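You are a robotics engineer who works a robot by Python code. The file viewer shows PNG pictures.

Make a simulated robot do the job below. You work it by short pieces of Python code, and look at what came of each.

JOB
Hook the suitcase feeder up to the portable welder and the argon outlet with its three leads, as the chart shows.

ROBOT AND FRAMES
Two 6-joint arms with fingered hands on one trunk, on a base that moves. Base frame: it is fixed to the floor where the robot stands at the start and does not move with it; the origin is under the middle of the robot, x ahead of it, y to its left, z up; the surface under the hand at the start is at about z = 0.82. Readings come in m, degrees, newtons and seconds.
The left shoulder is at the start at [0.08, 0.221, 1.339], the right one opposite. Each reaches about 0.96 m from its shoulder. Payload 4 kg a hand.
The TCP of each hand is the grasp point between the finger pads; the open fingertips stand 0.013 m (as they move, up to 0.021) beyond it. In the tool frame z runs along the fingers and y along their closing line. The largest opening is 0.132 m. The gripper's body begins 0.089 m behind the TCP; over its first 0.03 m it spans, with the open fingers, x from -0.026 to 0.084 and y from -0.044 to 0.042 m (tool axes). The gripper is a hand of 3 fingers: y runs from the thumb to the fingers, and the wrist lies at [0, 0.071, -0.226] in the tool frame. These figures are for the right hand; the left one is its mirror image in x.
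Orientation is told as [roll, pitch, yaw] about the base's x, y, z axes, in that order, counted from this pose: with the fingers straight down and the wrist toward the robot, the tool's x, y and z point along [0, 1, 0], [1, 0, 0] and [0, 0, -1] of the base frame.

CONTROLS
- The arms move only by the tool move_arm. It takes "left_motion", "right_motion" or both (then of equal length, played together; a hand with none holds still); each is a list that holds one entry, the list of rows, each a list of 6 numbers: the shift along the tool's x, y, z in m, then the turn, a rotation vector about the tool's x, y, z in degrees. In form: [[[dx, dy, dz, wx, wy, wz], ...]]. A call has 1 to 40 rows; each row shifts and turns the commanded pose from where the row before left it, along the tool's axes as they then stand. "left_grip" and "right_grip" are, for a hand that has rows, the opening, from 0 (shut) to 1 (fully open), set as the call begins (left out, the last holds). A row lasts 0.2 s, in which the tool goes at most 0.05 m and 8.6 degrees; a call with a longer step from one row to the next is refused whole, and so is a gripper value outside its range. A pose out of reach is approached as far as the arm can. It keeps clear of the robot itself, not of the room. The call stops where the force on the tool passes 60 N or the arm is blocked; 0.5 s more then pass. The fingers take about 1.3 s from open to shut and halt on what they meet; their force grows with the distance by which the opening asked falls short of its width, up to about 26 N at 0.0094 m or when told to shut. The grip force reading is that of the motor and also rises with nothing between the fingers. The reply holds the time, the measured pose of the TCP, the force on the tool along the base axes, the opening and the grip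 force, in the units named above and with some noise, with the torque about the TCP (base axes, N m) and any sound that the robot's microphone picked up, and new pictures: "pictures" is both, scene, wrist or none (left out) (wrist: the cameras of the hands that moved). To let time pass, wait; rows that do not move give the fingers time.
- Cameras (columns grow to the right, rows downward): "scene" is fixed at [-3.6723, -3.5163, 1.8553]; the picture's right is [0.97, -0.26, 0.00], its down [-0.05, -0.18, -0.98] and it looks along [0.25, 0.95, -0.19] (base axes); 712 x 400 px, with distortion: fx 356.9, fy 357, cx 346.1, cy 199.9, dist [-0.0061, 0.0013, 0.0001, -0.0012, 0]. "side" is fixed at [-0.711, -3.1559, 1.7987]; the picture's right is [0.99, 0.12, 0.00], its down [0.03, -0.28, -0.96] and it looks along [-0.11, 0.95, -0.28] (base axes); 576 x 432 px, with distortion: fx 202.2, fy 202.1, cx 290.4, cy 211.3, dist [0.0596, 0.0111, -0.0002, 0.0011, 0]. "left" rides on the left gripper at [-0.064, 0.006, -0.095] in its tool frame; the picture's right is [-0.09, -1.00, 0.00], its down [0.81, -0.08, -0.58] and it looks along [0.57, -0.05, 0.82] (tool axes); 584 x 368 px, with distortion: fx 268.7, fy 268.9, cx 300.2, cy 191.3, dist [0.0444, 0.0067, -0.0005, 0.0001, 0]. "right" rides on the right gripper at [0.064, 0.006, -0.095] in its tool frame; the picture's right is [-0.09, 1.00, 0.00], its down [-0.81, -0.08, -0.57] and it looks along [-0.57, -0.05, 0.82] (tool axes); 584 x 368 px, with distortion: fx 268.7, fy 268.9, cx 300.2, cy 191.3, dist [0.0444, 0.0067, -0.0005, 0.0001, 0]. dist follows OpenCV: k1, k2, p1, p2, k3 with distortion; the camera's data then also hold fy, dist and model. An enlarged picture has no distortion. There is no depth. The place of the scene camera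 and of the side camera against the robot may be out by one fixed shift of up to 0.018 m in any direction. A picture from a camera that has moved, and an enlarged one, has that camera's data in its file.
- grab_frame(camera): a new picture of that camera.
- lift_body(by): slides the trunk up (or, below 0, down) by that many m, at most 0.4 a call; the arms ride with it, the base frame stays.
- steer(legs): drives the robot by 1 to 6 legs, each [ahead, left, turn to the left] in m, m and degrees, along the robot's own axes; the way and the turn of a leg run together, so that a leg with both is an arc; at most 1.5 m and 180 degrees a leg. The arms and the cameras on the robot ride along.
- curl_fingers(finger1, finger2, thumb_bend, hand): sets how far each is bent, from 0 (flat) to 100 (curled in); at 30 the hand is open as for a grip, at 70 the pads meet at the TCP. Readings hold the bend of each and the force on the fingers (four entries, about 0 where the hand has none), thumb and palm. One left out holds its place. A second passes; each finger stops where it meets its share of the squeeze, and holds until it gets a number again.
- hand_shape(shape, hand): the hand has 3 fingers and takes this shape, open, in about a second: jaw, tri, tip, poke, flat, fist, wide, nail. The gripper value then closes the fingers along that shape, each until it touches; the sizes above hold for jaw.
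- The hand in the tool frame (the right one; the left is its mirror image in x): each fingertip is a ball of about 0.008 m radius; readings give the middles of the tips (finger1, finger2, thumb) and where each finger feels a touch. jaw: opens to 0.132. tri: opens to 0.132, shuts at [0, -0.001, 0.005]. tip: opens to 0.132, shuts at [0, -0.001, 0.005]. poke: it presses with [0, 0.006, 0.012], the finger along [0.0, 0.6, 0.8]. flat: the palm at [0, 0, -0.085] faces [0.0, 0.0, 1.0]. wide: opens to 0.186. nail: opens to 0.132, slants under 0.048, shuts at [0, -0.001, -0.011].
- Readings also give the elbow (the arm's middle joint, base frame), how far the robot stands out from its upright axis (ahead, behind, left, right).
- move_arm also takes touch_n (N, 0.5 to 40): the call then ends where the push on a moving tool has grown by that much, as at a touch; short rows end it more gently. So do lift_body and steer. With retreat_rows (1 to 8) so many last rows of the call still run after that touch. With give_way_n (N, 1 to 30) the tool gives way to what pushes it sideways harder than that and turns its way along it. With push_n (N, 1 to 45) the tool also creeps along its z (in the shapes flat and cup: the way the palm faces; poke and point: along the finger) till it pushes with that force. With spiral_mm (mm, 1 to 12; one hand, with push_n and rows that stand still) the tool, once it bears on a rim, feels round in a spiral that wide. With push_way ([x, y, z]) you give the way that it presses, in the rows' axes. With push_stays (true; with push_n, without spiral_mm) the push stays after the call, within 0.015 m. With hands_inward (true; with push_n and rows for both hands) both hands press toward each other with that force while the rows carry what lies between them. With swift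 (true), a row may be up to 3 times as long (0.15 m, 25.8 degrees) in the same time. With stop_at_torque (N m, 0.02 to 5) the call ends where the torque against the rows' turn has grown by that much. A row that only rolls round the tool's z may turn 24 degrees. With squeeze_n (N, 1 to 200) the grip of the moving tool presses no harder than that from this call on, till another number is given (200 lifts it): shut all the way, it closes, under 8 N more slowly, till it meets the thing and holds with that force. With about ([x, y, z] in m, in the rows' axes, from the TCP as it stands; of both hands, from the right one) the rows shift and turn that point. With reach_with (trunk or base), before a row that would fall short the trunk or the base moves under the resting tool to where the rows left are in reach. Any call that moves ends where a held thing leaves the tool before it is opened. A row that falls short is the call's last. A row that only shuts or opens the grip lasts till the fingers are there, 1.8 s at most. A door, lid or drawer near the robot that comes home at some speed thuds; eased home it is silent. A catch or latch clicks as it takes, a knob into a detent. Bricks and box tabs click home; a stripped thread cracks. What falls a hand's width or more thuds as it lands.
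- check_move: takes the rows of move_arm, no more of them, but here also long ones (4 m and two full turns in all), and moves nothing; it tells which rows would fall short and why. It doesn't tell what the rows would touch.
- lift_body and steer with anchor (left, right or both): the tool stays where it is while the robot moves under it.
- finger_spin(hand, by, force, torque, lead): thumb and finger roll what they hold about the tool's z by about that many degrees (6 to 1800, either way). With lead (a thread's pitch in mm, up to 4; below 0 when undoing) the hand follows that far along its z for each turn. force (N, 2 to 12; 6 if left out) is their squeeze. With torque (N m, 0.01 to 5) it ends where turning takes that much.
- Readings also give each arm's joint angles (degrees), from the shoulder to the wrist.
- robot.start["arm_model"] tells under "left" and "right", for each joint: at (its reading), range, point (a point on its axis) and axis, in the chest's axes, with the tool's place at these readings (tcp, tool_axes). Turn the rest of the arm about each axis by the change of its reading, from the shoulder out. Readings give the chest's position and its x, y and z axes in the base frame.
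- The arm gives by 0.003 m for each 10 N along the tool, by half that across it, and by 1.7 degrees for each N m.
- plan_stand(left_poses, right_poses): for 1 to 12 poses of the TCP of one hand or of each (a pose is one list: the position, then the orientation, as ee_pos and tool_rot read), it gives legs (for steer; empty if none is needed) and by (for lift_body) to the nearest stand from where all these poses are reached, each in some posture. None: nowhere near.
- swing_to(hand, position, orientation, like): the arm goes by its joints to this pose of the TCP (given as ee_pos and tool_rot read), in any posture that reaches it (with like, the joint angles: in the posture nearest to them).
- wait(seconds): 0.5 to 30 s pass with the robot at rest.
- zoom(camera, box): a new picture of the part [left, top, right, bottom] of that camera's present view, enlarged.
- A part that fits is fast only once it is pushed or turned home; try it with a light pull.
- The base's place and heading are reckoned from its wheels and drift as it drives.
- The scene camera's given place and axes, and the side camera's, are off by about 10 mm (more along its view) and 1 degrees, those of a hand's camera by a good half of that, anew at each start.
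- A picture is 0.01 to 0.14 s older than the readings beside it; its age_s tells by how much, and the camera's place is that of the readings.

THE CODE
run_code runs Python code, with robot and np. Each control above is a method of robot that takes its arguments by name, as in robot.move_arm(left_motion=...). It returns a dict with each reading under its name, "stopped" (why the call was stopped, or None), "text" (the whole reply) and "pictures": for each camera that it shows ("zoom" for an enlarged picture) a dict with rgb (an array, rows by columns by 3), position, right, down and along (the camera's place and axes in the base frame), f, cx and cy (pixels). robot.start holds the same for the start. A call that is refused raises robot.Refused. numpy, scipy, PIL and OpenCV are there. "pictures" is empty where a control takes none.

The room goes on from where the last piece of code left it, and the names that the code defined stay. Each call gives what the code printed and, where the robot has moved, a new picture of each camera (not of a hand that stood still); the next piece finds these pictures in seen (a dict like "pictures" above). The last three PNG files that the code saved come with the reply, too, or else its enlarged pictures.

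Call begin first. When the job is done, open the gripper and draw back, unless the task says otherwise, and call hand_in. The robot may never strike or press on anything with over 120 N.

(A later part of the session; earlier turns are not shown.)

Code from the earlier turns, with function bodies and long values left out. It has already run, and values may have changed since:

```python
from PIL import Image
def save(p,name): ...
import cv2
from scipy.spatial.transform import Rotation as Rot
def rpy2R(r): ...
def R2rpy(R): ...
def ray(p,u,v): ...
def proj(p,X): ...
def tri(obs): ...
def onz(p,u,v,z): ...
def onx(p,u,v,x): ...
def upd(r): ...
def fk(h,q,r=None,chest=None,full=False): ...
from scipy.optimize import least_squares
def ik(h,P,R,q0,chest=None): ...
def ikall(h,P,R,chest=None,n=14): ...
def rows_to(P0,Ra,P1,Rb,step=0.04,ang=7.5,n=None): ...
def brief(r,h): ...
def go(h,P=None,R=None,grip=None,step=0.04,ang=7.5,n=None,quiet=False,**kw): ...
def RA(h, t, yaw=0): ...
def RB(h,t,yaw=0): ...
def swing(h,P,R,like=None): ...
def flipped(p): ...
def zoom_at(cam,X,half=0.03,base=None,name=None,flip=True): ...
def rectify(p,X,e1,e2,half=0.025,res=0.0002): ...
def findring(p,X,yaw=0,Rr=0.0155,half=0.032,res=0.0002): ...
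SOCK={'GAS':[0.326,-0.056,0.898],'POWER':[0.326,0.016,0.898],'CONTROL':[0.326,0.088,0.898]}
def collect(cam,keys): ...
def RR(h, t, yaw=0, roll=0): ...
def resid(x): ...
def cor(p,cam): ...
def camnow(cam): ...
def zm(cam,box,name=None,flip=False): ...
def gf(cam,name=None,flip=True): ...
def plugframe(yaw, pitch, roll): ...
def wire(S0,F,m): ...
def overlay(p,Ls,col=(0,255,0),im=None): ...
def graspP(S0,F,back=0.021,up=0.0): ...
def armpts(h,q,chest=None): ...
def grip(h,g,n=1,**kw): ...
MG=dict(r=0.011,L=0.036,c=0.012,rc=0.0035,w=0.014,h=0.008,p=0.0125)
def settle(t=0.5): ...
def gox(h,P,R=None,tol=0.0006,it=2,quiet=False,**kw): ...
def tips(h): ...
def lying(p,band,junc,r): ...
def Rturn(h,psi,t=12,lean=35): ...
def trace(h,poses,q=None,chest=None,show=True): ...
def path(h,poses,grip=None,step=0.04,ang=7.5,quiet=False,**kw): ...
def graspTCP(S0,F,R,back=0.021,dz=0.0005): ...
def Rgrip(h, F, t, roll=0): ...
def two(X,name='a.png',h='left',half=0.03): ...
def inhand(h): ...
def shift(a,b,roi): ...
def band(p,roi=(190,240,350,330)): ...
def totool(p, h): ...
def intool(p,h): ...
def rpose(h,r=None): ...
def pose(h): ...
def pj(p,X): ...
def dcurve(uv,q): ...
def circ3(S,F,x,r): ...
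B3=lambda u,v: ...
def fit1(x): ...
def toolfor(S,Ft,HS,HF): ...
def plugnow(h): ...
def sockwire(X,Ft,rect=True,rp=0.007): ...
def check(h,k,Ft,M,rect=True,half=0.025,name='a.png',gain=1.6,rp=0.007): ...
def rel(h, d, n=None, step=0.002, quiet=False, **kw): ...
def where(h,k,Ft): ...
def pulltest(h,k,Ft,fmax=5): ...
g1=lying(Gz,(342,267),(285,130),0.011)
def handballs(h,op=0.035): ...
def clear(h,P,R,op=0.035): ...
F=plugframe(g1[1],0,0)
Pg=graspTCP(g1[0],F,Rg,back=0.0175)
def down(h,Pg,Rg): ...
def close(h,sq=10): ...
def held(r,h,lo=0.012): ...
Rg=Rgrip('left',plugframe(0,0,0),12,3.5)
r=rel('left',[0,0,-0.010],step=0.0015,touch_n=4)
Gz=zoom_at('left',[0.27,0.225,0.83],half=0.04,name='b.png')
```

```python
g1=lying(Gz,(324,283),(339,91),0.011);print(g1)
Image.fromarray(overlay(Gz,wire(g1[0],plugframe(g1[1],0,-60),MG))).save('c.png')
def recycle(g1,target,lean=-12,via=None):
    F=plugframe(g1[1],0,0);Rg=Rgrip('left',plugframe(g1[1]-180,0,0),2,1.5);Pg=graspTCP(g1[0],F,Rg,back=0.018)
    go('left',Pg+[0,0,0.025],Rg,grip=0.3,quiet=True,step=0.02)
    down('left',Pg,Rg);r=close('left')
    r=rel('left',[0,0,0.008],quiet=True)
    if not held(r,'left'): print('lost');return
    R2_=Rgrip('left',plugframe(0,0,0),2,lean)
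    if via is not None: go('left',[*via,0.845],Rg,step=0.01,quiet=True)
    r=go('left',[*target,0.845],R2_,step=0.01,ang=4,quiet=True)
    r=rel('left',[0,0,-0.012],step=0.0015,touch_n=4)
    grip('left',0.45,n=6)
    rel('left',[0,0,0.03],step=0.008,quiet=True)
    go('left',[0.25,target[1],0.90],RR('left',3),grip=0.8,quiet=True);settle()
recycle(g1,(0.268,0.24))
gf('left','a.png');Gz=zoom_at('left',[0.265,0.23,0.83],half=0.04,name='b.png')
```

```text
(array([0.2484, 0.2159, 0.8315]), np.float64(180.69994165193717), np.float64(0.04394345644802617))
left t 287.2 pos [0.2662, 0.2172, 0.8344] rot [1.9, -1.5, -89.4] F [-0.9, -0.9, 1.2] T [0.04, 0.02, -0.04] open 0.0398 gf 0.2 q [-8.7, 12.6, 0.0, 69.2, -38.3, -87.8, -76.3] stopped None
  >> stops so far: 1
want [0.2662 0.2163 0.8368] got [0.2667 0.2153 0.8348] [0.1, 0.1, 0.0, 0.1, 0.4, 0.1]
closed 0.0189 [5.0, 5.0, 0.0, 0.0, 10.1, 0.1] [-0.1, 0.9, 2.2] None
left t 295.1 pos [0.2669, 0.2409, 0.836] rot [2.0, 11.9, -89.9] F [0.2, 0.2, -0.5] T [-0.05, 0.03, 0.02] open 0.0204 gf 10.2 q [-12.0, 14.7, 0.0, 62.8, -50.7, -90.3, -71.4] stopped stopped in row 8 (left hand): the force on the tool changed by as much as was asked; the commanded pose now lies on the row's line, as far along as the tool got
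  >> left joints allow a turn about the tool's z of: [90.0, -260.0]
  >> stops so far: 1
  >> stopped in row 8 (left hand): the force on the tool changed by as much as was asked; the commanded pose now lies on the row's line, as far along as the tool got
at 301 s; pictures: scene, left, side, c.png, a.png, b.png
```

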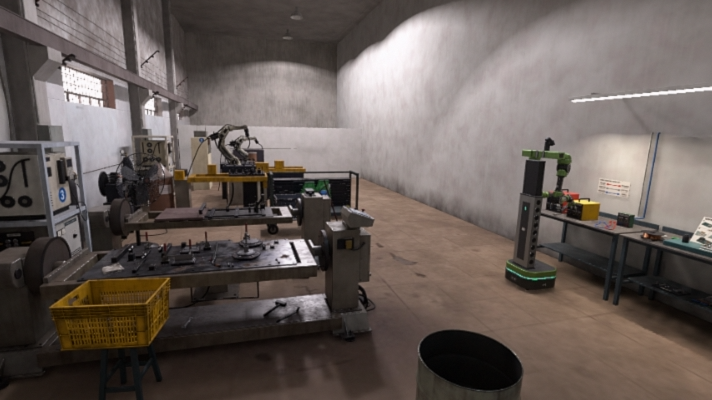

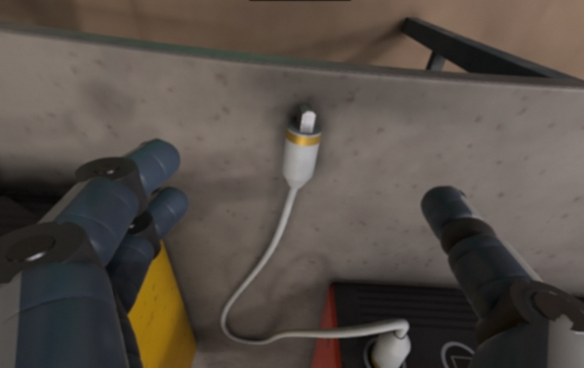

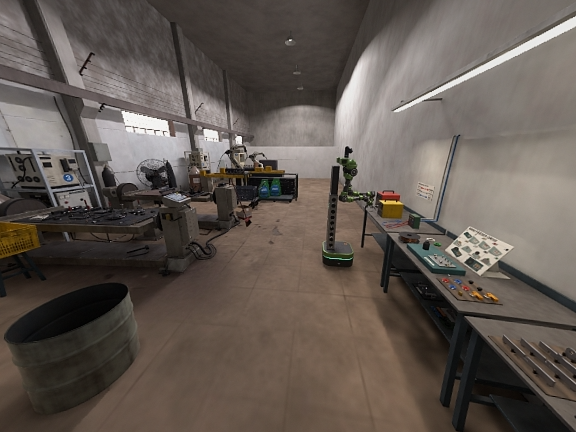

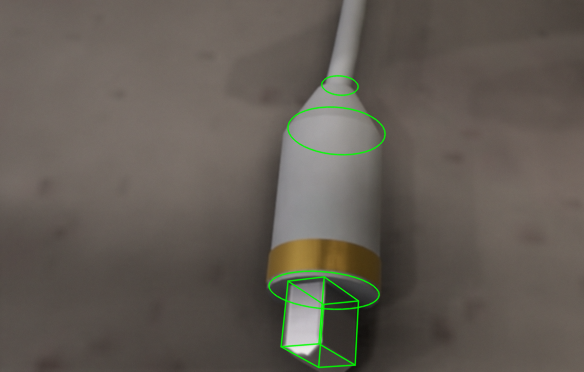

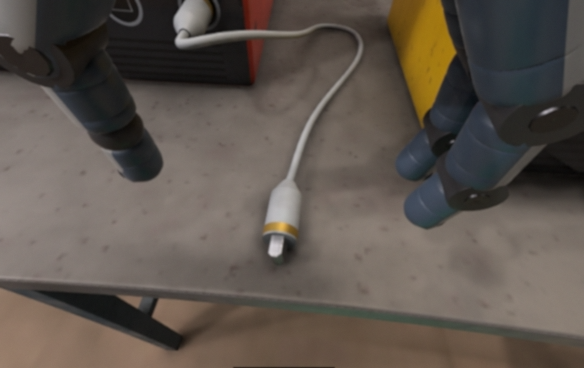

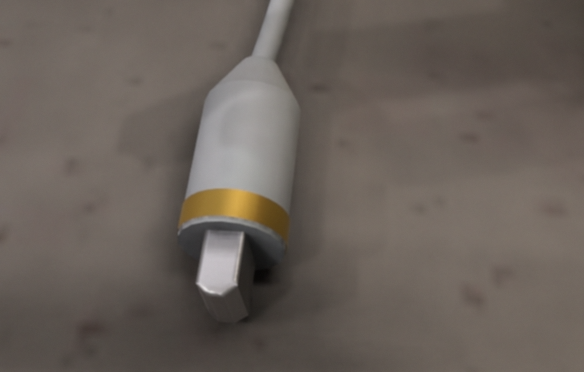

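```python
g1=lying(Gz,(232,238),(263,64),0.011);print(g1)
Image.fromarray(overlay(Gz,wire(g1[0],plugframe(g1[1],0,-72),MG))).save('c.png')
F=plugframe(g1[1],0,0);Rg=Rgrip('left',plugframe(g1[1]-180,0,0),0,0)
mid=g1[0]-0.018*F[:,0];side=-F[:,1]   # +y side
print(side)
ball=mid+0.006*side+[0,0,0.018]
Pg=ball-Rg@np.array([0,0.0742,0.005]);print(Pg,clear('left',Pg,Rg,0.132));trace('left',[(Pg,Rg)])
gox('left',Pg+[0,0,0.012],Rg,grip=1.0,step=0.02)
r=rel('left',[0,0,-0.016],step=0.0015,touch_n=2.5);r=settle();print(r['left_finger forces'],pose('left')[0],Pg)
gf('left','a.png')
```

```text
(array([0.2495, 0.2415, 0.8315]), np.float64(176.0442769176648), np.float64(0.04505536678572658))
[ 0.069   0.9976 -0.    ]
[0.273  0.3203 0.8545] [(0.0836, 16, 'feeder'), (0.0838, 6, 'feeder'), (0.0947, 16, 'welder')]
[0.273 0.32  0.854] [  4.  13.  71. -40. -81. -92.] 0.0 el [-0.07  0.23  1.15] wr [0.268 0.25  1.08 ]
left t 304.2 pos [0.272, 0.323, 0.8656] rot [0.0, 0.0, -94.0] F [-0.8, -0.5, -0.4] T [0.0, 0.0, 0.06] open 0.1321 gf 0.1 q [3.9, 12.3, 0.0, 74.7, -39.9, -82.6, -94.1] stopped None
  >> stops so far: 1
left t 306.9 pos [0.2713, 0.3236, 0.8525] rot [0.0, -0.2, -94.0] F [-0.1, 0.2, -0.3] T [-0.03, 0.02, -0.01] open 0.132 gf 0.0 q [4.2, 12.5, 0.0, 72.0, -40.0, -80.6, -92.7] stopped stopped in row 11 (left hand): the force on the tool changed by as much as was asked; the commanded pose now lies on the row's line, as far along as the tool got
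  >> left joints allow a turn about the tool's z of: [60.0, -280.0]
  >> stops so far: 1
  >> stopped in row 11 (left hand): the force on the tool changed by as much as was asked; the commanded pose now lies on the row's line, as far along as the tool got
[0.3, 0.4, 0.0, 0.0, 0.0, 0.0] [0.2717 0.3219 0.8521] [0.273  0.3203 0.8545]
at 307 s; pictures: scene, left, side, c.png, a.png
```

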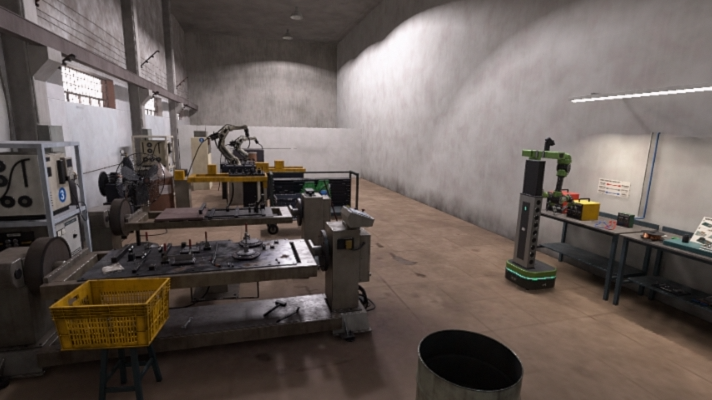

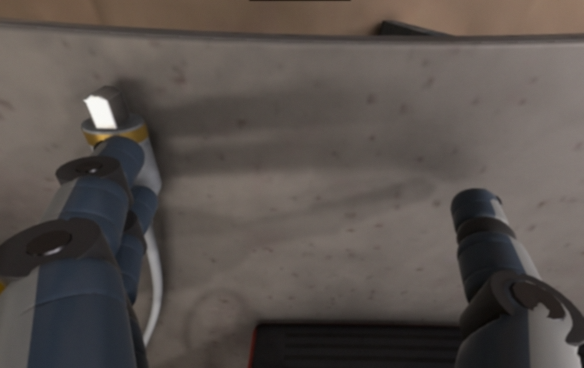

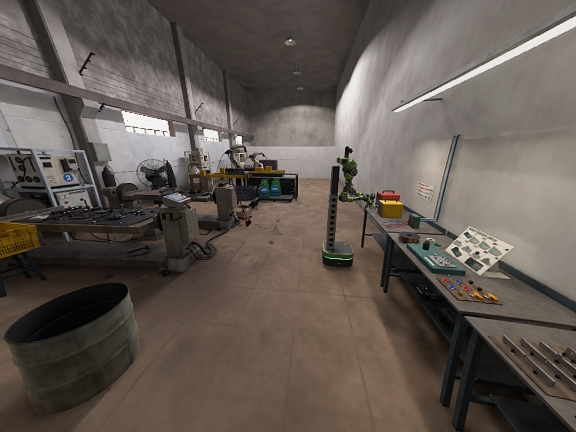

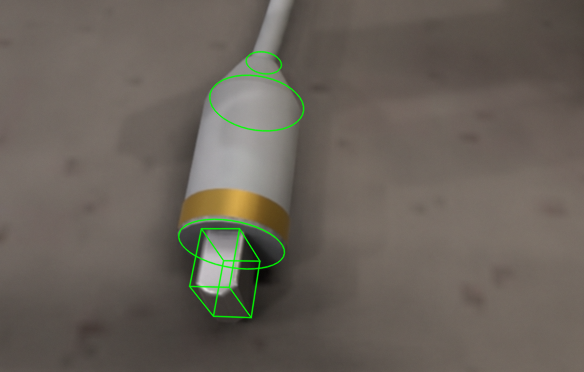

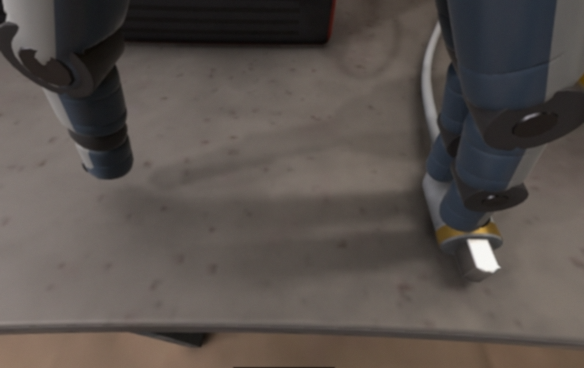

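```python
ims=[]
for k in range(2):
    r=rel('left',-0.0125*side,step=0.002,push_n=2);print(r['left_finger forces'])
    ims.append(zm('left',[50,55,190,160],flip=True)['rgb'])
Image.fromarray(np.vstack(ims)).save('a.png')
```

```text
left t 309.6 pos [0.2707, 0.3121, 0.8524] rot [0.0, -0.4, -94.0] F [-0.2, -0.1, 3.3] T [-0.26, 0.01, 0.01] open 0.1317 gf 0.1 q [2.7, 12.4, 0.0, 72.2, -39.9, -81.6, -91.6] stopped None
  >> left joints allow a turn about the tool's z of: [70.0, -90.0]
  >> stops so far: 1
[1.1, 1.9, 0.0, 0.0, 0.0, 0.0]
left t 311.6 pos [0.2701, 0.3001, 0.8535] rot [-0.1, -0.4, -94.0] F [-0.7, 0.7, 2.3] T [-0.15, -0.01, 0.02] open 0.1321 gf 0.0 q [1.1, 12.2, 0.0, 72.6, -39.9, -82.8, -90.5] stopped None
  >> left joints allow a turn about the tool's z of: [70.0, -80.0]
  >> stops so far: 1
[0.7, 1.7, 0.0, 0.1, 0.0, 0.1]
at 312 s; pictures: scene, left, side, a.png
```

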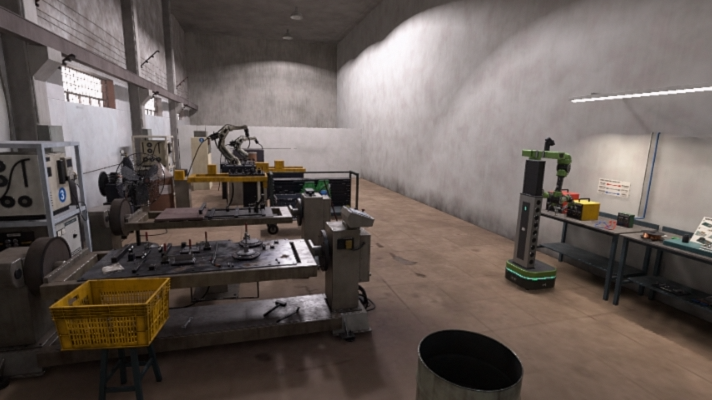

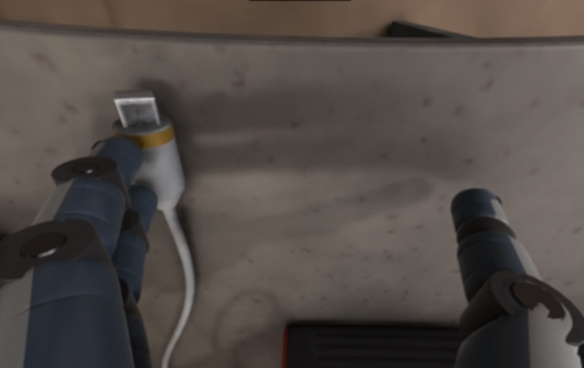

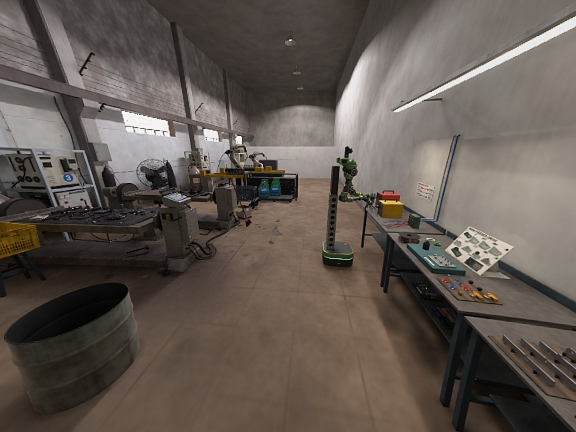

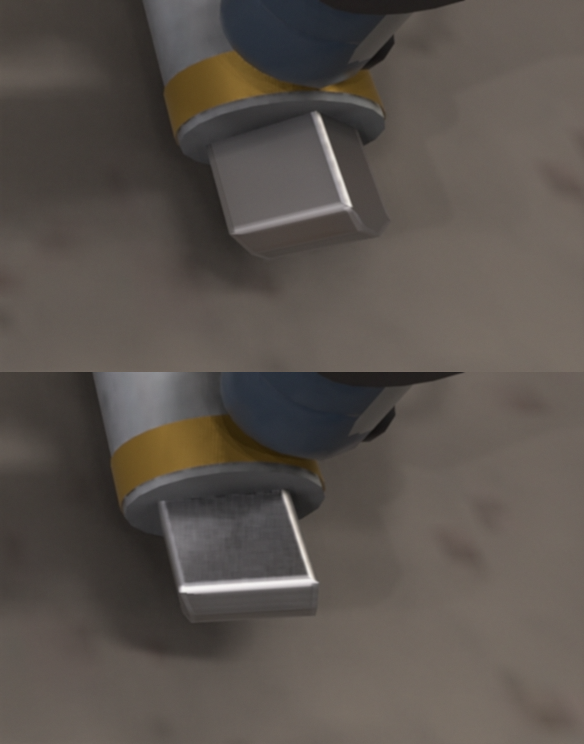

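```python
rel('left',[0,0,0.012],step=0.003,quiet=True)
go('left',[0.25,0.235,0.90],RR('left',3),grip=0.8,quiet=True);settle()
Gz=zoom_at('left',[0.265,0.228,0.83],half=0.04,name='b.png')
```

```text
at 314 s; pictures: scene, left, side, b.png
```

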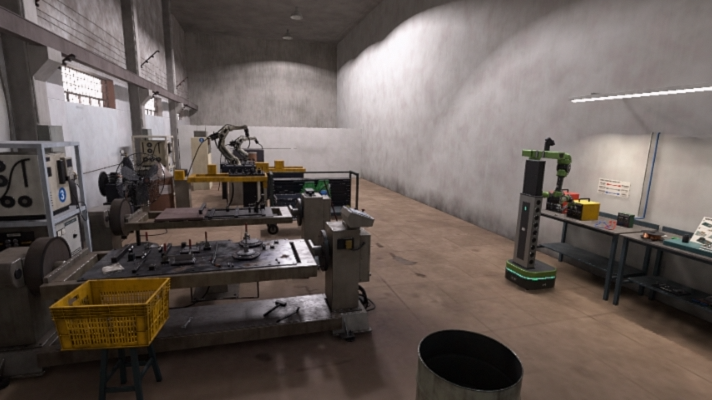

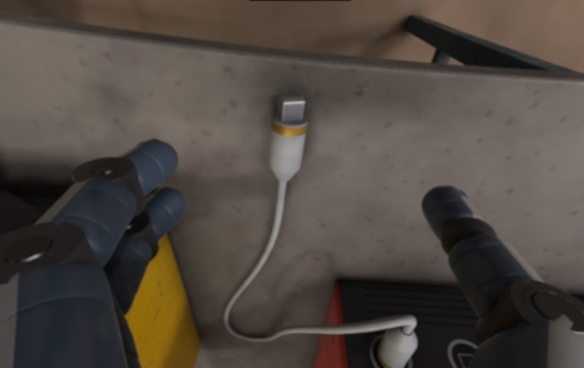

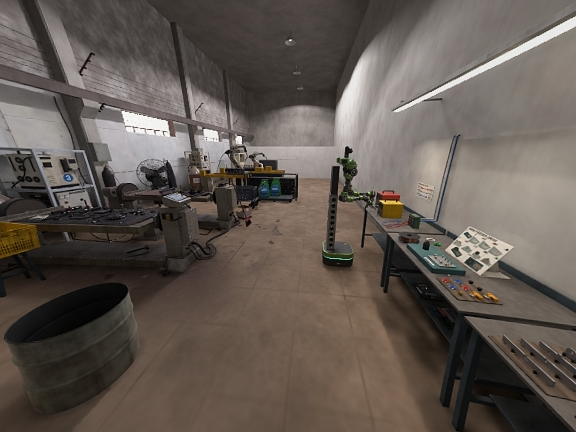

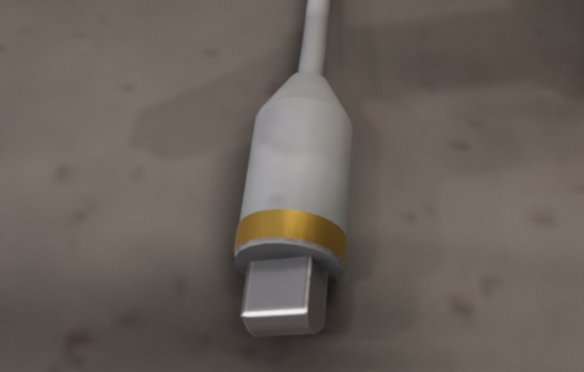

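```python
g1=lying(Gz,(289,260),(312,80),0.011);print(g1)
Image.fromarray(overlay(Gz,wire(g1[0],plugframe(g1[1],0,22),MG))).save('c.png')
F=plugframe(g1[1],0,0);Rg=Rgrip('left',F,12,3.5);Pg=graspTCP(g1[0],F,Rg,back=0.019)
ps=[([0.24,0.25,0.895],Rturn('left',a,lean=42)) for a in list(range(0,171,10))]+[(Pg+[-0.01,0,0.04],Rg),(Pg,Rg)]
print(trace('left',ps,show=False),min(clear('left',*p)[0] for p in ps))
path('left',ps[:-1],grip=0.3)
go('right',[0.2,0.03,0.91],RR('right',35,65),quiet=True)
gox('left',Pg+[0,0,0.02],Rg)
z=zoom_at('left',g1[0]+[0.015,0,0],half=0.035,flip=False)
Image.fromarray(np.vstack([z['rgb'],overlay(z,wire(g1[0],plugframe(g1[1],0,22),MG))])).save('a.png')
```

```text
(array([0.2459, 0.2277, 0.8315]), np.float64(176.59134621574765), np.float64(0.04470473510008302))
2.1776991871856197e-09 (0.0428, 16, 'welder')
left t 322.6 pos [0.2537, 0.2271, 0.8769] rot [12.0, -3.6, 86.9] F [-0.2, -0.4, -0.1] T [-0.01, -0.01, 0.01] open 0.0399 gf 0.1 q [7.0, 18.6, 0.0, 67.3, 34.8, -101.7, 87.1] stopped None
  >> left joints allow a turn about the tool's z of: [30.0, -80.0]
  >> stops so far: 1
left t 326.4 pos [0.2655, 0.2279, 0.8572] rot [12.1, -3.5, 86.8] F [0.3, -0.3, -0.8] T [-0.01, 0.02, 0.03] open 0.0399 gf 0.0 q [7.0, 22.0, 0.0, 59.1, 34.3, -97.8, 84.2] stopped None
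  >> left joints allow a turn about the tool's z of: [260.0, -80.0]
  >> stops so far: 1
at 326 s; pictures: scene, right, left, side, c.png, a.png
```

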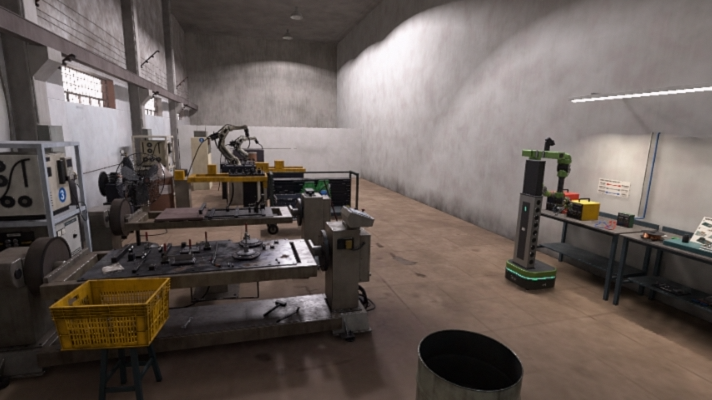

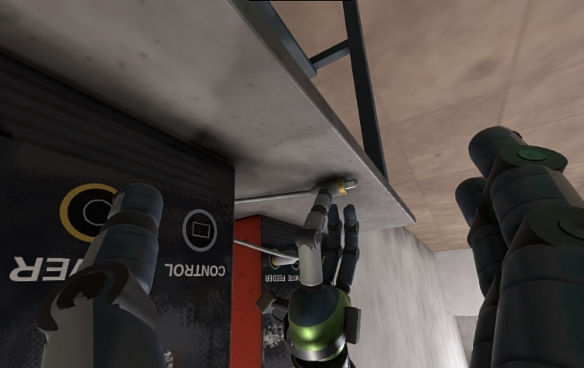

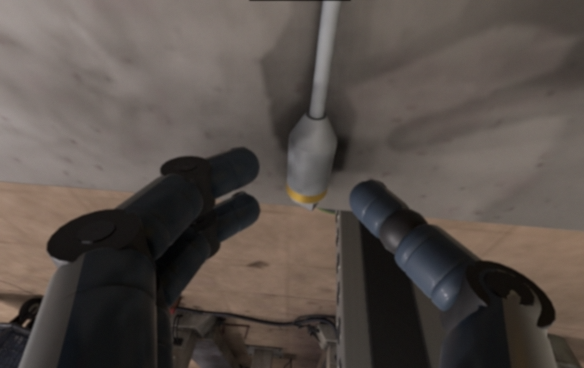

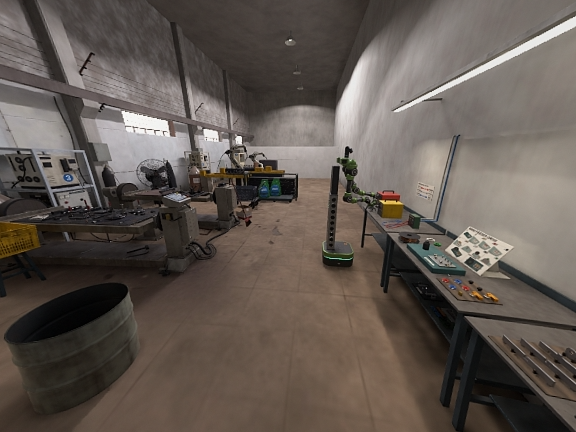

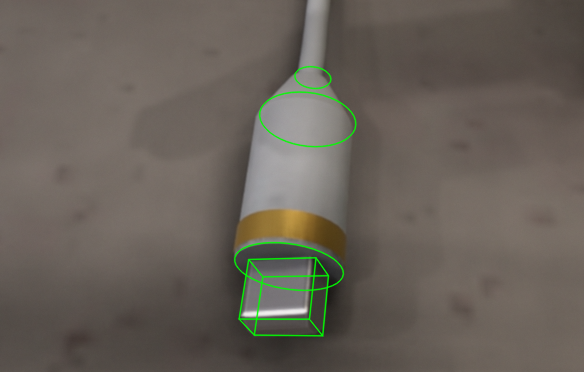

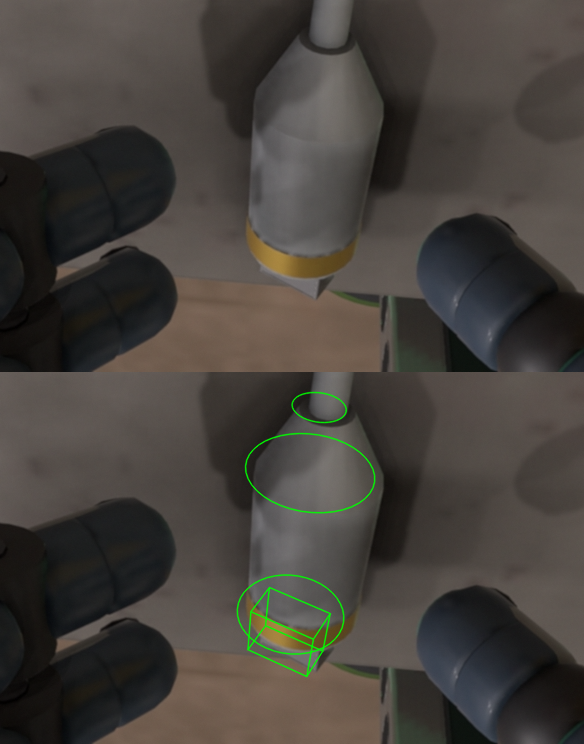

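```python
Pg=Pg+[0,-0.0015,0]
down('left',Pg,Rg);r=close('left');Pcl,Rcl=pose('left')
r=rel('left',[0,0,0.006],quiet=True);print(r['left_opening'],r['stopped'])
r=grip('left',0.0,n=3,squeeze_n=15);r=settle(1);print(r['left_opening'],r['left_finger forces'])
it=intool(inhand('left'),'left')
def bigview(it,name='a.png',gain=1.5):
    big=cv2.resize(it['rgb'][:,150:430],None,fx=3,fy=3,interpolation=cv2.INTER_CUBIC)
    Image.fromarray(np.clip(big.astype(float)*gain,0,255).astype(np.uint8)).save(name)
bigview(it)
zside=zoom_at('right',g1[0]+[0.012,0,0.006],half=0.03,name='b.png');Pside,Rside=pose('left')
```

```text
left t 331.2 pos [0.2677, 0.2264, 0.8361] rot [11.7, -3.1, 86.9] F [0.5, 0.2, 2.3] T [-0.05, -0.01, -0.03] open 0.0389 gf 0.2 q [6.9, 23.0, 0.0, 53.9, 34.4, -94.1, 81.8] stopped None
  >> stops so far: 1
want [0.2659 0.2247 0.8367] got [0.2661 0.2244 0.8368] [0.1, 0.1, 0.0, 0.0, 2.2, 0.1]
closed 0.0189 [8.1, 4.3, 0.1, 0.0, 9.5, 0.0] [-0.1, 1.3, 4.2] None
0.0191 None
0.019 [7.3, 6.3, 0.0, 0.1, 13.6, 0.0]
at 337 s; pictures: scene, left, side, a.png, b.png
```

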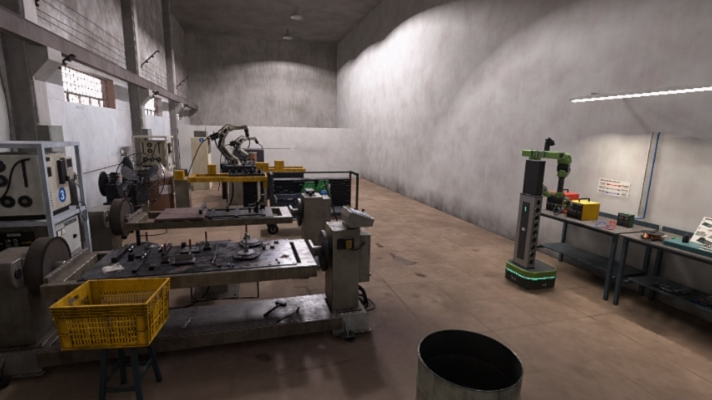

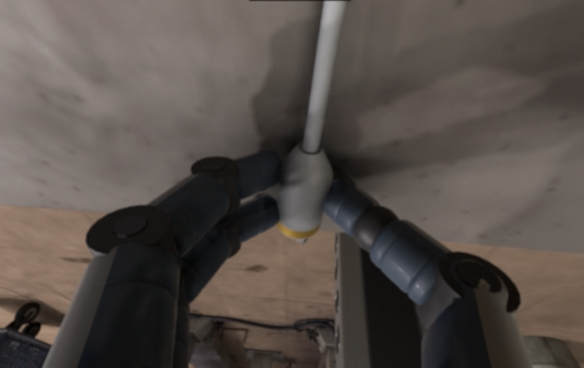

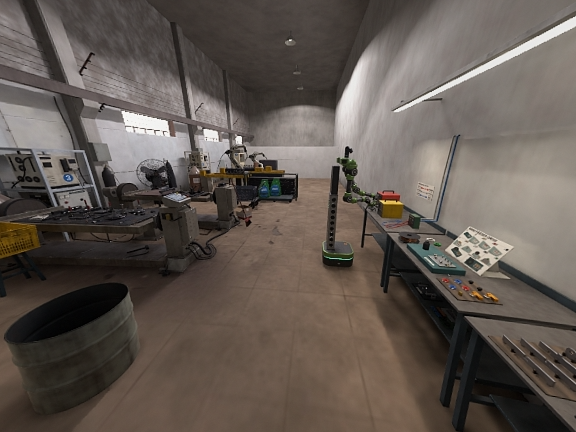

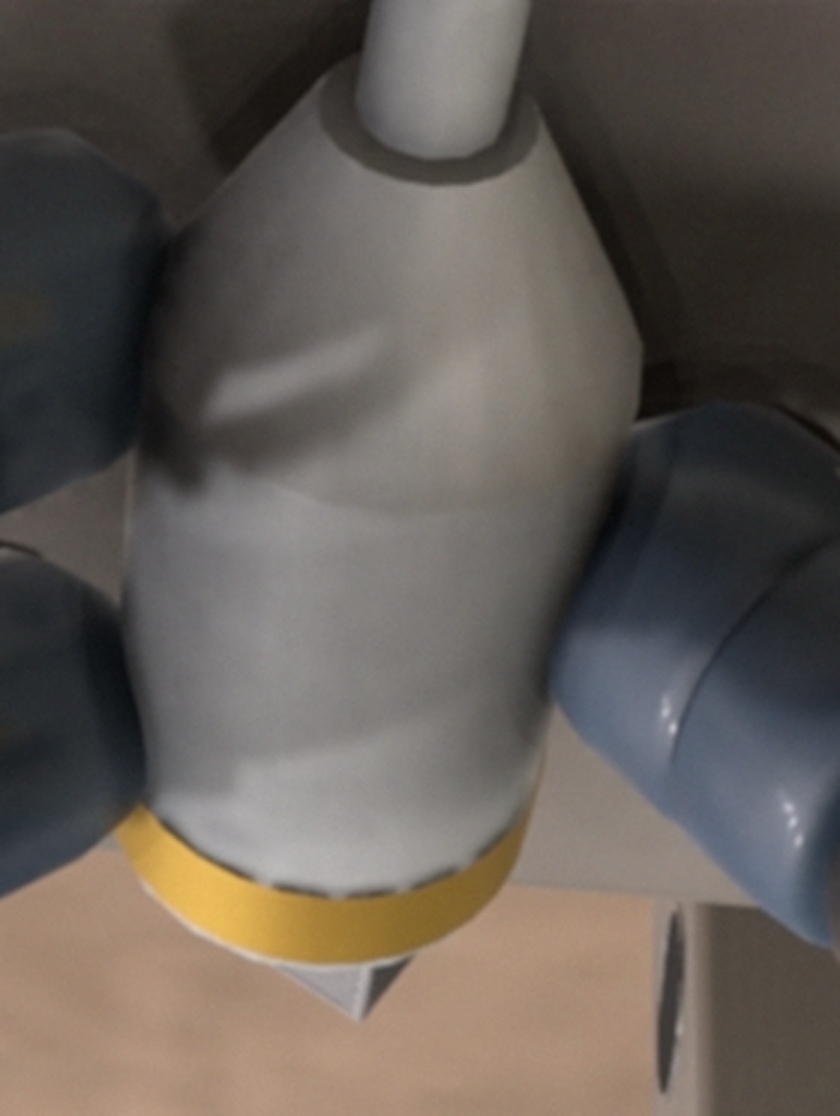

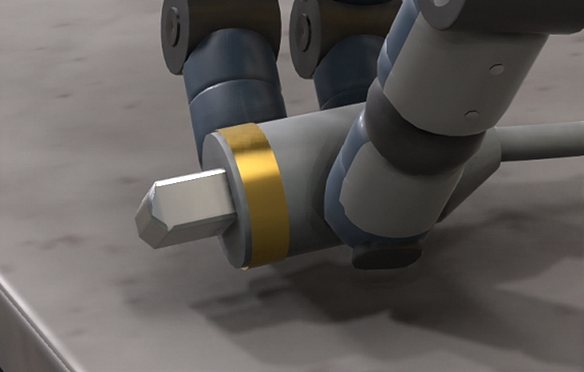

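```python
def fitplug(it,feat,S00,F0,M,roll=0,corners=(),zprior=None,free=False):
    def f(x):
        S=x[:3];F=F0@Rot.from_euler('ZYX',x[3:6]).as_matrix();r,L,c,rc=x[6:10];out=[]
        for k,(xx,rr) in {'cone':(-L-c,rc),'rear':(-L,r),'sh':(0,r),'bandrear':(-M.get('b',0.0075),r+0.0003)}.items():
            if k in feat:
                uv=pj(it,circ3(S,F,xx,rr));out+=[dcurve(uv,q)/(1.5 if k!='bandrear' else 3) for q in feat[k]]
        for X,q in corners: out+=list((pj(it,S+F@np.array(X))[0]-q)/3)
        sg=0.001 if free else 0.0001
        out+=[(r-M['r'])/0.00015,(L-M['L'])/(sg*2),(c-M['c'])/(sg*2),(rc-M['rc'])/0.0005,x[4]/0.08,(x[5]-np.radians(roll))/0.2]
        if zprior: out.append(zprior(S,F))
        return np.array(out)
    s=least_squares(f,np.r_[S00,0,0,np.radians(roll),M['r'],M['L'],M['c'],M['rc']],x_scale=[1e-3]*3+[.02]*3+[1e-3]*4)
    x=s.x;print(x[:3],np.degrees(x[3:6]),x[6:],'res',np.abs(s.fun).max().round(1))
    return x[:3].copy(),F0@Rot.from_euler('ZYX',x[3:6]).as_matrix(),x[6:]
MG.update(r=0.01055,L=0.0341,c=0.0119,rc=0.0041,p=0.012)
feat={'cone':[B3(320,105),B3(350,158),B3(430,185),B3(505,168),B3(540,120)],
      'rear':[B3(145,340),B3(290,492),B3(400,513),B3(520,502),B3(642,360)],
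      'sh':[B3(170,910),B3(240,952),B3(330,968),B3(410,955),B3(480,912)],
      'bandrear':[B3(165,830),B3(240,877),B3(330,895),B3(420,884),B3(495,843)]}
HS,HF,_=fitplug(it,feat,Rcl.T@(g1[0]-Pcl),Rcl.T@F,MG,22,[([0.0110,0.0064,0.0035],B3(360,1021))]);print(HF)
Image.fromarray(np.vstack([overlay(it,wire(HS,HF,MG)),overlay(zside,wire(Pside+Rside@HS,Rside@HF,MG))])).save('a.png')
b0=band(it);print(b0)
```

```text
[0.0186 0.0001 0.0081] [-0.6381  1.1553 29.19  ] [0.0106 0.0341 0.0118 0.0043] res 0.8
[[ 0.9746  0.1334  0.1797]
 [ 0.0156 -0.8415  0.54  ]
 [ 0.2232 -0.5235 -0.8222]]
(np.float64(252.1), np.float64(300.3), 2751)
at 337 s; pictures: a.png
```

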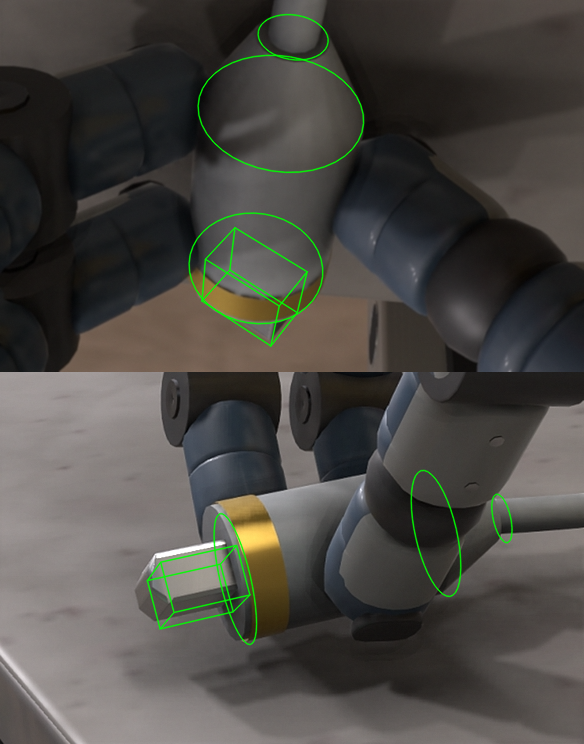

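```python
go('right',[0.15,-0.08,0.93],RR('right',35,55),quiet=True)
Pn,_=pose('left')
r=go('left',Pn+[-0.005,0.005,0.04],Rg,step=0.008,quiet=True);print(r['left_opening'])
angs=list(range(170,-1,-10))
ps=[([0.262+0.02*(1-a/170),0.235,0.885+0.045*(1-a/170)],Rturn('left',a,lean=38)) for a in angs]
print(trace('left',ps,show=False),min(clear('left',*p)[0] for p in ps))
for k in range(0,18,3):
    if not held(r,'left'): break
    r=path('left',ps[k:k+3],step=0.02,ang=5,quiet=True)
    i=inhand('left');b=band(i);print(angs[k+2],r['left_opening'],r['left_contact_force'],r['left_ft_torque'],b,r['stopped'])
    if b is None or abs(b[1]-b0[1])>12: break
gf('left','a.png');gf('right','b.png');save(i,'c.png')
```

```text
0.019
1.7149982294348716e-09 (0.0444, 15, 'feeder')
150 0.019 [-1.7, 0.5, -0.4] [-0.02, 0.02, 0.02] (np.float64(254.2), np.float64(301.1), 2868) None
120 0.019 [0.5, 0.9, 0.8] [0.01, -0.01, 0.05] (np.float64(256.7), np.float64(301.5), 2625) None
90 0.0191 [-0.6, 0.2, -0.6] [0.03, 0.01, 0.04] (np.float64(257.5), np.float64(300.3), 2302) None
60 0.0185 [1.1, 0.1, -0.8] [0.0, 0.02, 0.05] (np.float64(256.9), np.float64(299.7), 2403) None
30 0.0182 [0.6, -0.3, -0.9] [0.04, -0.02, 0.02] (np.float64(259.6), np.float64(299.7), 2959) None
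0 0.0182 [-0.1, 0.3, 0.3] [0.03, -0.05, 0.01] (np.float64(256.9), np.float64(300.1), 2891) None
at 353 s; pictures: scene, right, left, side, a.png, b.png, c.png
```

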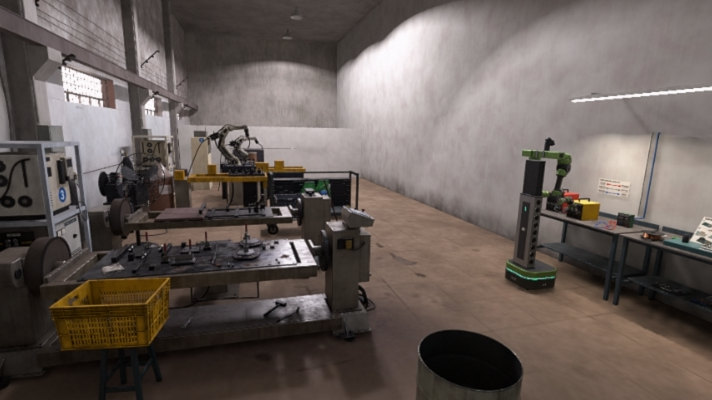

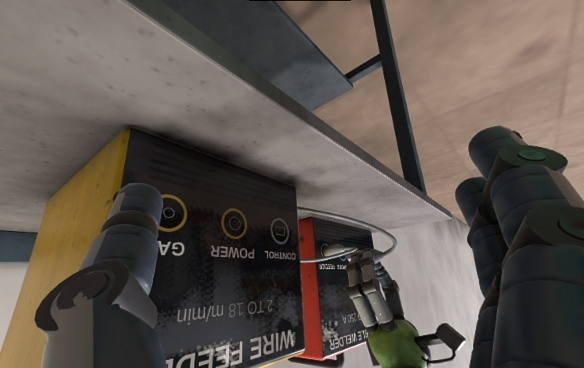

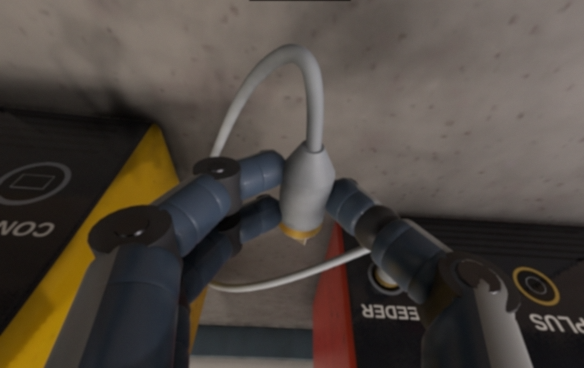

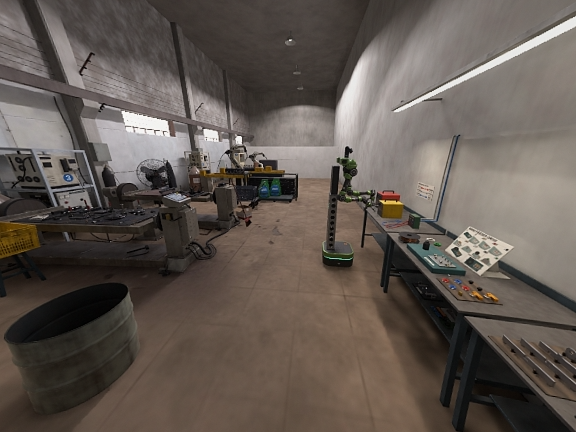

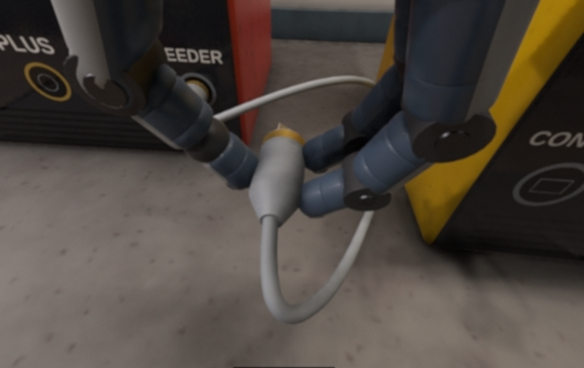

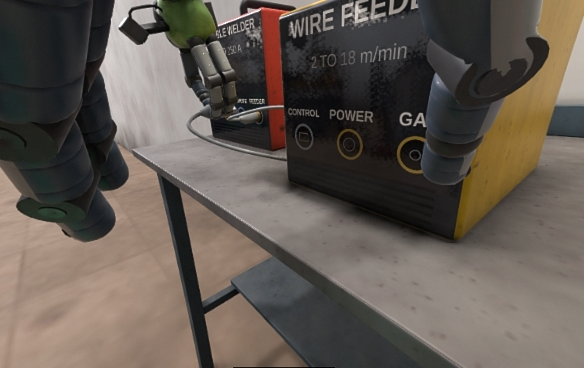

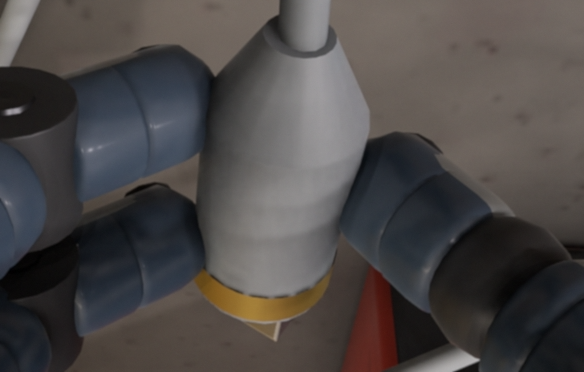

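```python
Ft=plugframe(0,0,0);n_=Ft[:,0]
P1,R1_=toolfor(SOCK['CONTROL']-0.045*n_,Ft,HS,HF);P2,_=toolfor(SOCK['CONTROL'],Ft,HS,HF)
P0,Ra=pose('left');Rm=Ra@Rot.from_rotvec(Rot.from_matrix(Ra.T@R1_).as_rotvec()/2).as_matrix()
ps=[([0.25,0.19,0.93],Ra),([0.245,0.13,0.925],Rm),(P1,R1_),(P2,R1_)]
print(trace('left',ps),[clear('left',*p,0.02)[0] for p in ps])
go('right',[0.19,-0.12,0.92],RR('right',35,60),quiet=True)
for p in ps[:3]:
    r=go('left',*p,step=0.012,ang=4,quiet=True);print(r['left_opening'],r['left_contact_force'],r['left_ft_torque'],band(inhand('left')))
    if not held(r,'left'): break
gf('left','a.png');gf('right','b.png')
it=intool(inhand('left'),'left');bigview(it,'c.png')
```

```text
[0.25 0.19 0.93] [-15.   4.  95. -42. -97. -77.] 0.0 el [-0.13  0.2   1.14] wr [0.203 0.118 1.15 ]
[0.245 0.13  0.925] [-14.   3.  97. -26. -96. -73.] 0.0 el [-0.14  0.21  1.14] wr [0.197 0.123 1.157]
[0.259 0.086 0.899] [-11.   4.  90. -10. -86. -71.] 0.0 el [-0.13  0.21  1.14] wr [0.21  0.144 1.123]
[0.304 0.086 0.899] [-10.  11.  81. -10. -84. -72.] 0.0 el [-0.08  0.2   1.15] wr [0.255 0.144 1.123]
2.754779815665956e-09 [(0.0575, 6, 'feeder'), (0.0574, 5, 'feeder'), (0.043, 5, 'feeder'), (-0.002, 5, 'feeder')]
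0.0181 [0.8, 0.0, -0.8] [-0.02, -0.01, -0.02] (np.float64(256.1), np.float64(300.3), 2962)
0.0181 [0.4, 0.1, -1.3] [-0.06, -0.03, -0.01] (np.float64(255.3), np.float64(300.2), 2904)
0.0181 [-0.3, 0.5, -0.7] [0.0, -0.03, 0.01] (np.float64(256.3), np.float64(297.8), 2715)
at 359 s; pictures: scene, right, left, side, a.png, b.png, c.png
```

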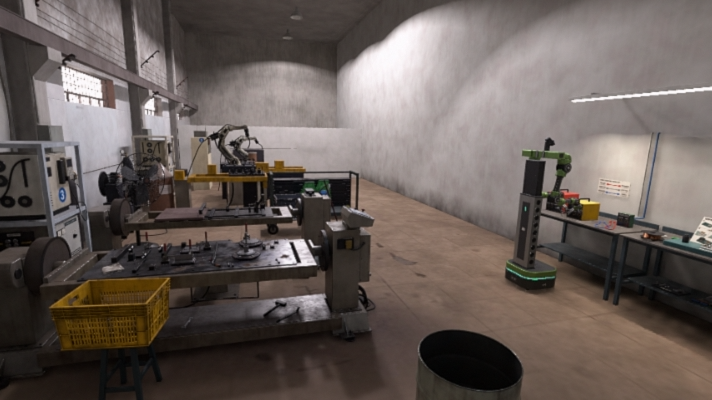

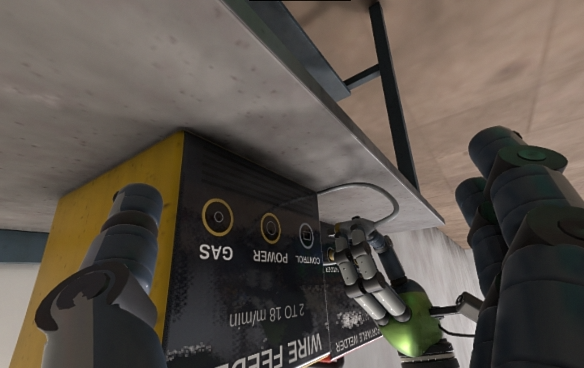

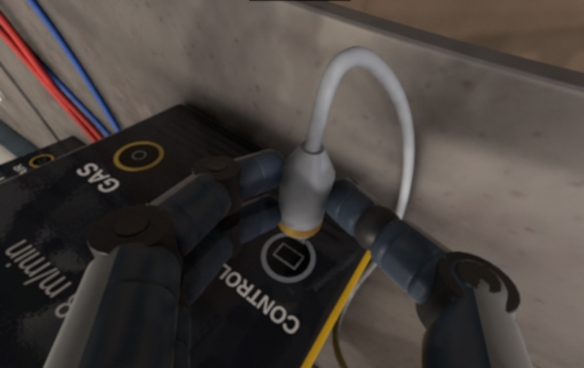

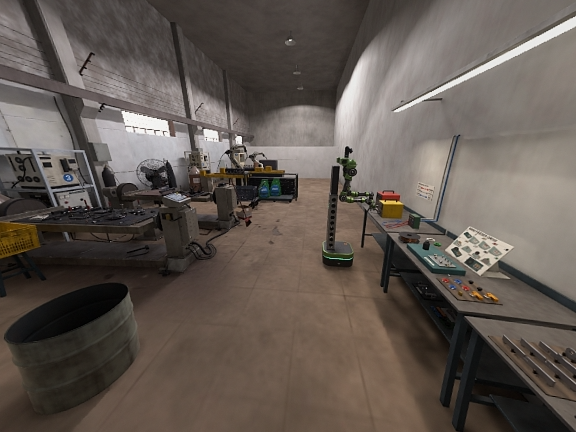

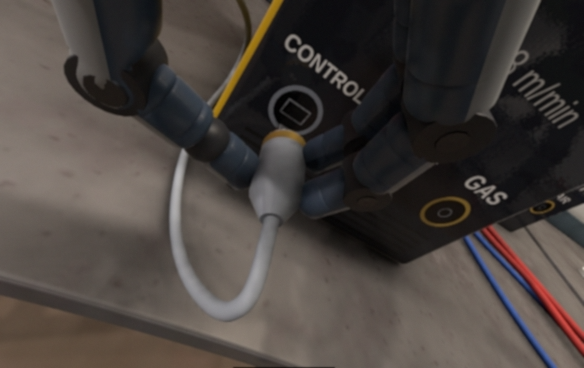

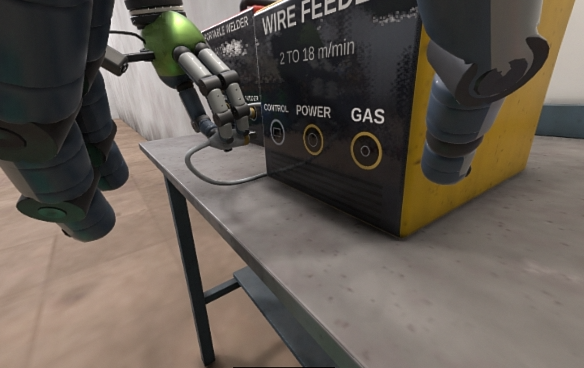

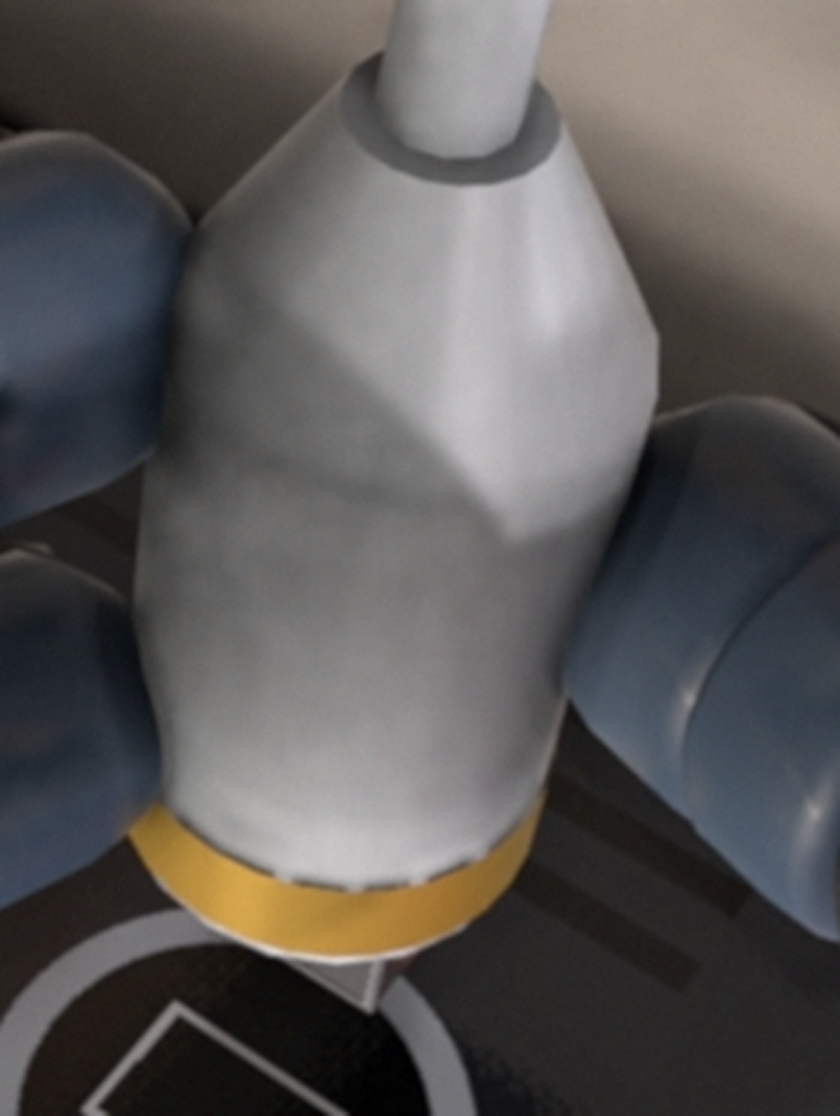

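```python
feat={'cone':[B3(341,100),B3(370,155),B3(455,185),B3(525,168),B3(561,122)],
      'rear':[B3(165,335),B3(260,470),B3(400,507),B3(659,360)],
      'sh':[B3(185,905),B3(255,945),B3(345,962),B3(425,948),B3(495,905)],
      'bandrear':[B3(180,822),B3(255,870),B3(345,889),B3(435,879),B3(505,838)]}
HS,HF,_=fitplug(it,feat,HS,HF,MG,0,[([0.0110,0.0064,0.0035],B3(374,1014))]);print(HF)
z=zoom_at('left',SOCK['POWER']);z=zoom_at('left',SOCK['CONTROL']);o,_=findring(z,SOCK['CONTROL']);print(o,o and o['X']-SOCK['CONTROL'])
z=zoom_at('right',SOCK['CONTROL']);o,_=findring(z,SOCK['CONTROL']);print(o,o and o['X']-SOCK['CONTROL'])
P1,R1_=toolfor(SOCK['CONTROL']-0.019*n_,Ft,HS,HF)
gox('left',P1,R1_,step=0.008)
zs=check('left','CONTROL',Ft,MG)
```

```text
[ 0.0186 -0.0006  0.0086] [-0.278   0.245   0.5183] [0.0105 0.0341 0.0119 0.0043] res 1.2
[[ 0.9732  0.1398  0.1826]
 [ 0.0174 -0.8365  0.5477]
 [ 0.2293 -0.5299 -0.8165]]
{'X': array([0.3243, 0.0836, 0.894 ]), 'score': 0.4908183515071869, 'd': (0.03098926696777344, 0.03129155883789063), 'n': 64} [ 0.     -0.0003 -0.0018]
{'X': array([0.3243, 0.0838, 0.8962]), 'score': 0.6413789391517639, 'd': (0.031170129394531253, 0.03126001892089844), 'n': 72} [ 0.     -0.      0.0003]
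left t 362.5 pos [0.2849, 0.0863, 0.9008] rot [12.9, -33.4, -88.7] F [-0.5, -0.2, -0.3] T [0.0, 0.02, 0.03] open 0.0181 gf 15.2 q [-9.8, 7.0, 0.0, 86.7, -9.0, -85.4, -71.1] stopped None
  >> left joints allow a turn about the tool's z of: [80.0, -260.0]
  >> stops so far: 1
plug [0.306  0.0841 0.8961] offset in socket frame [-0.0063  0.0003  0.0002]
at 363 s; pictures: scene, left, side, a.png
```

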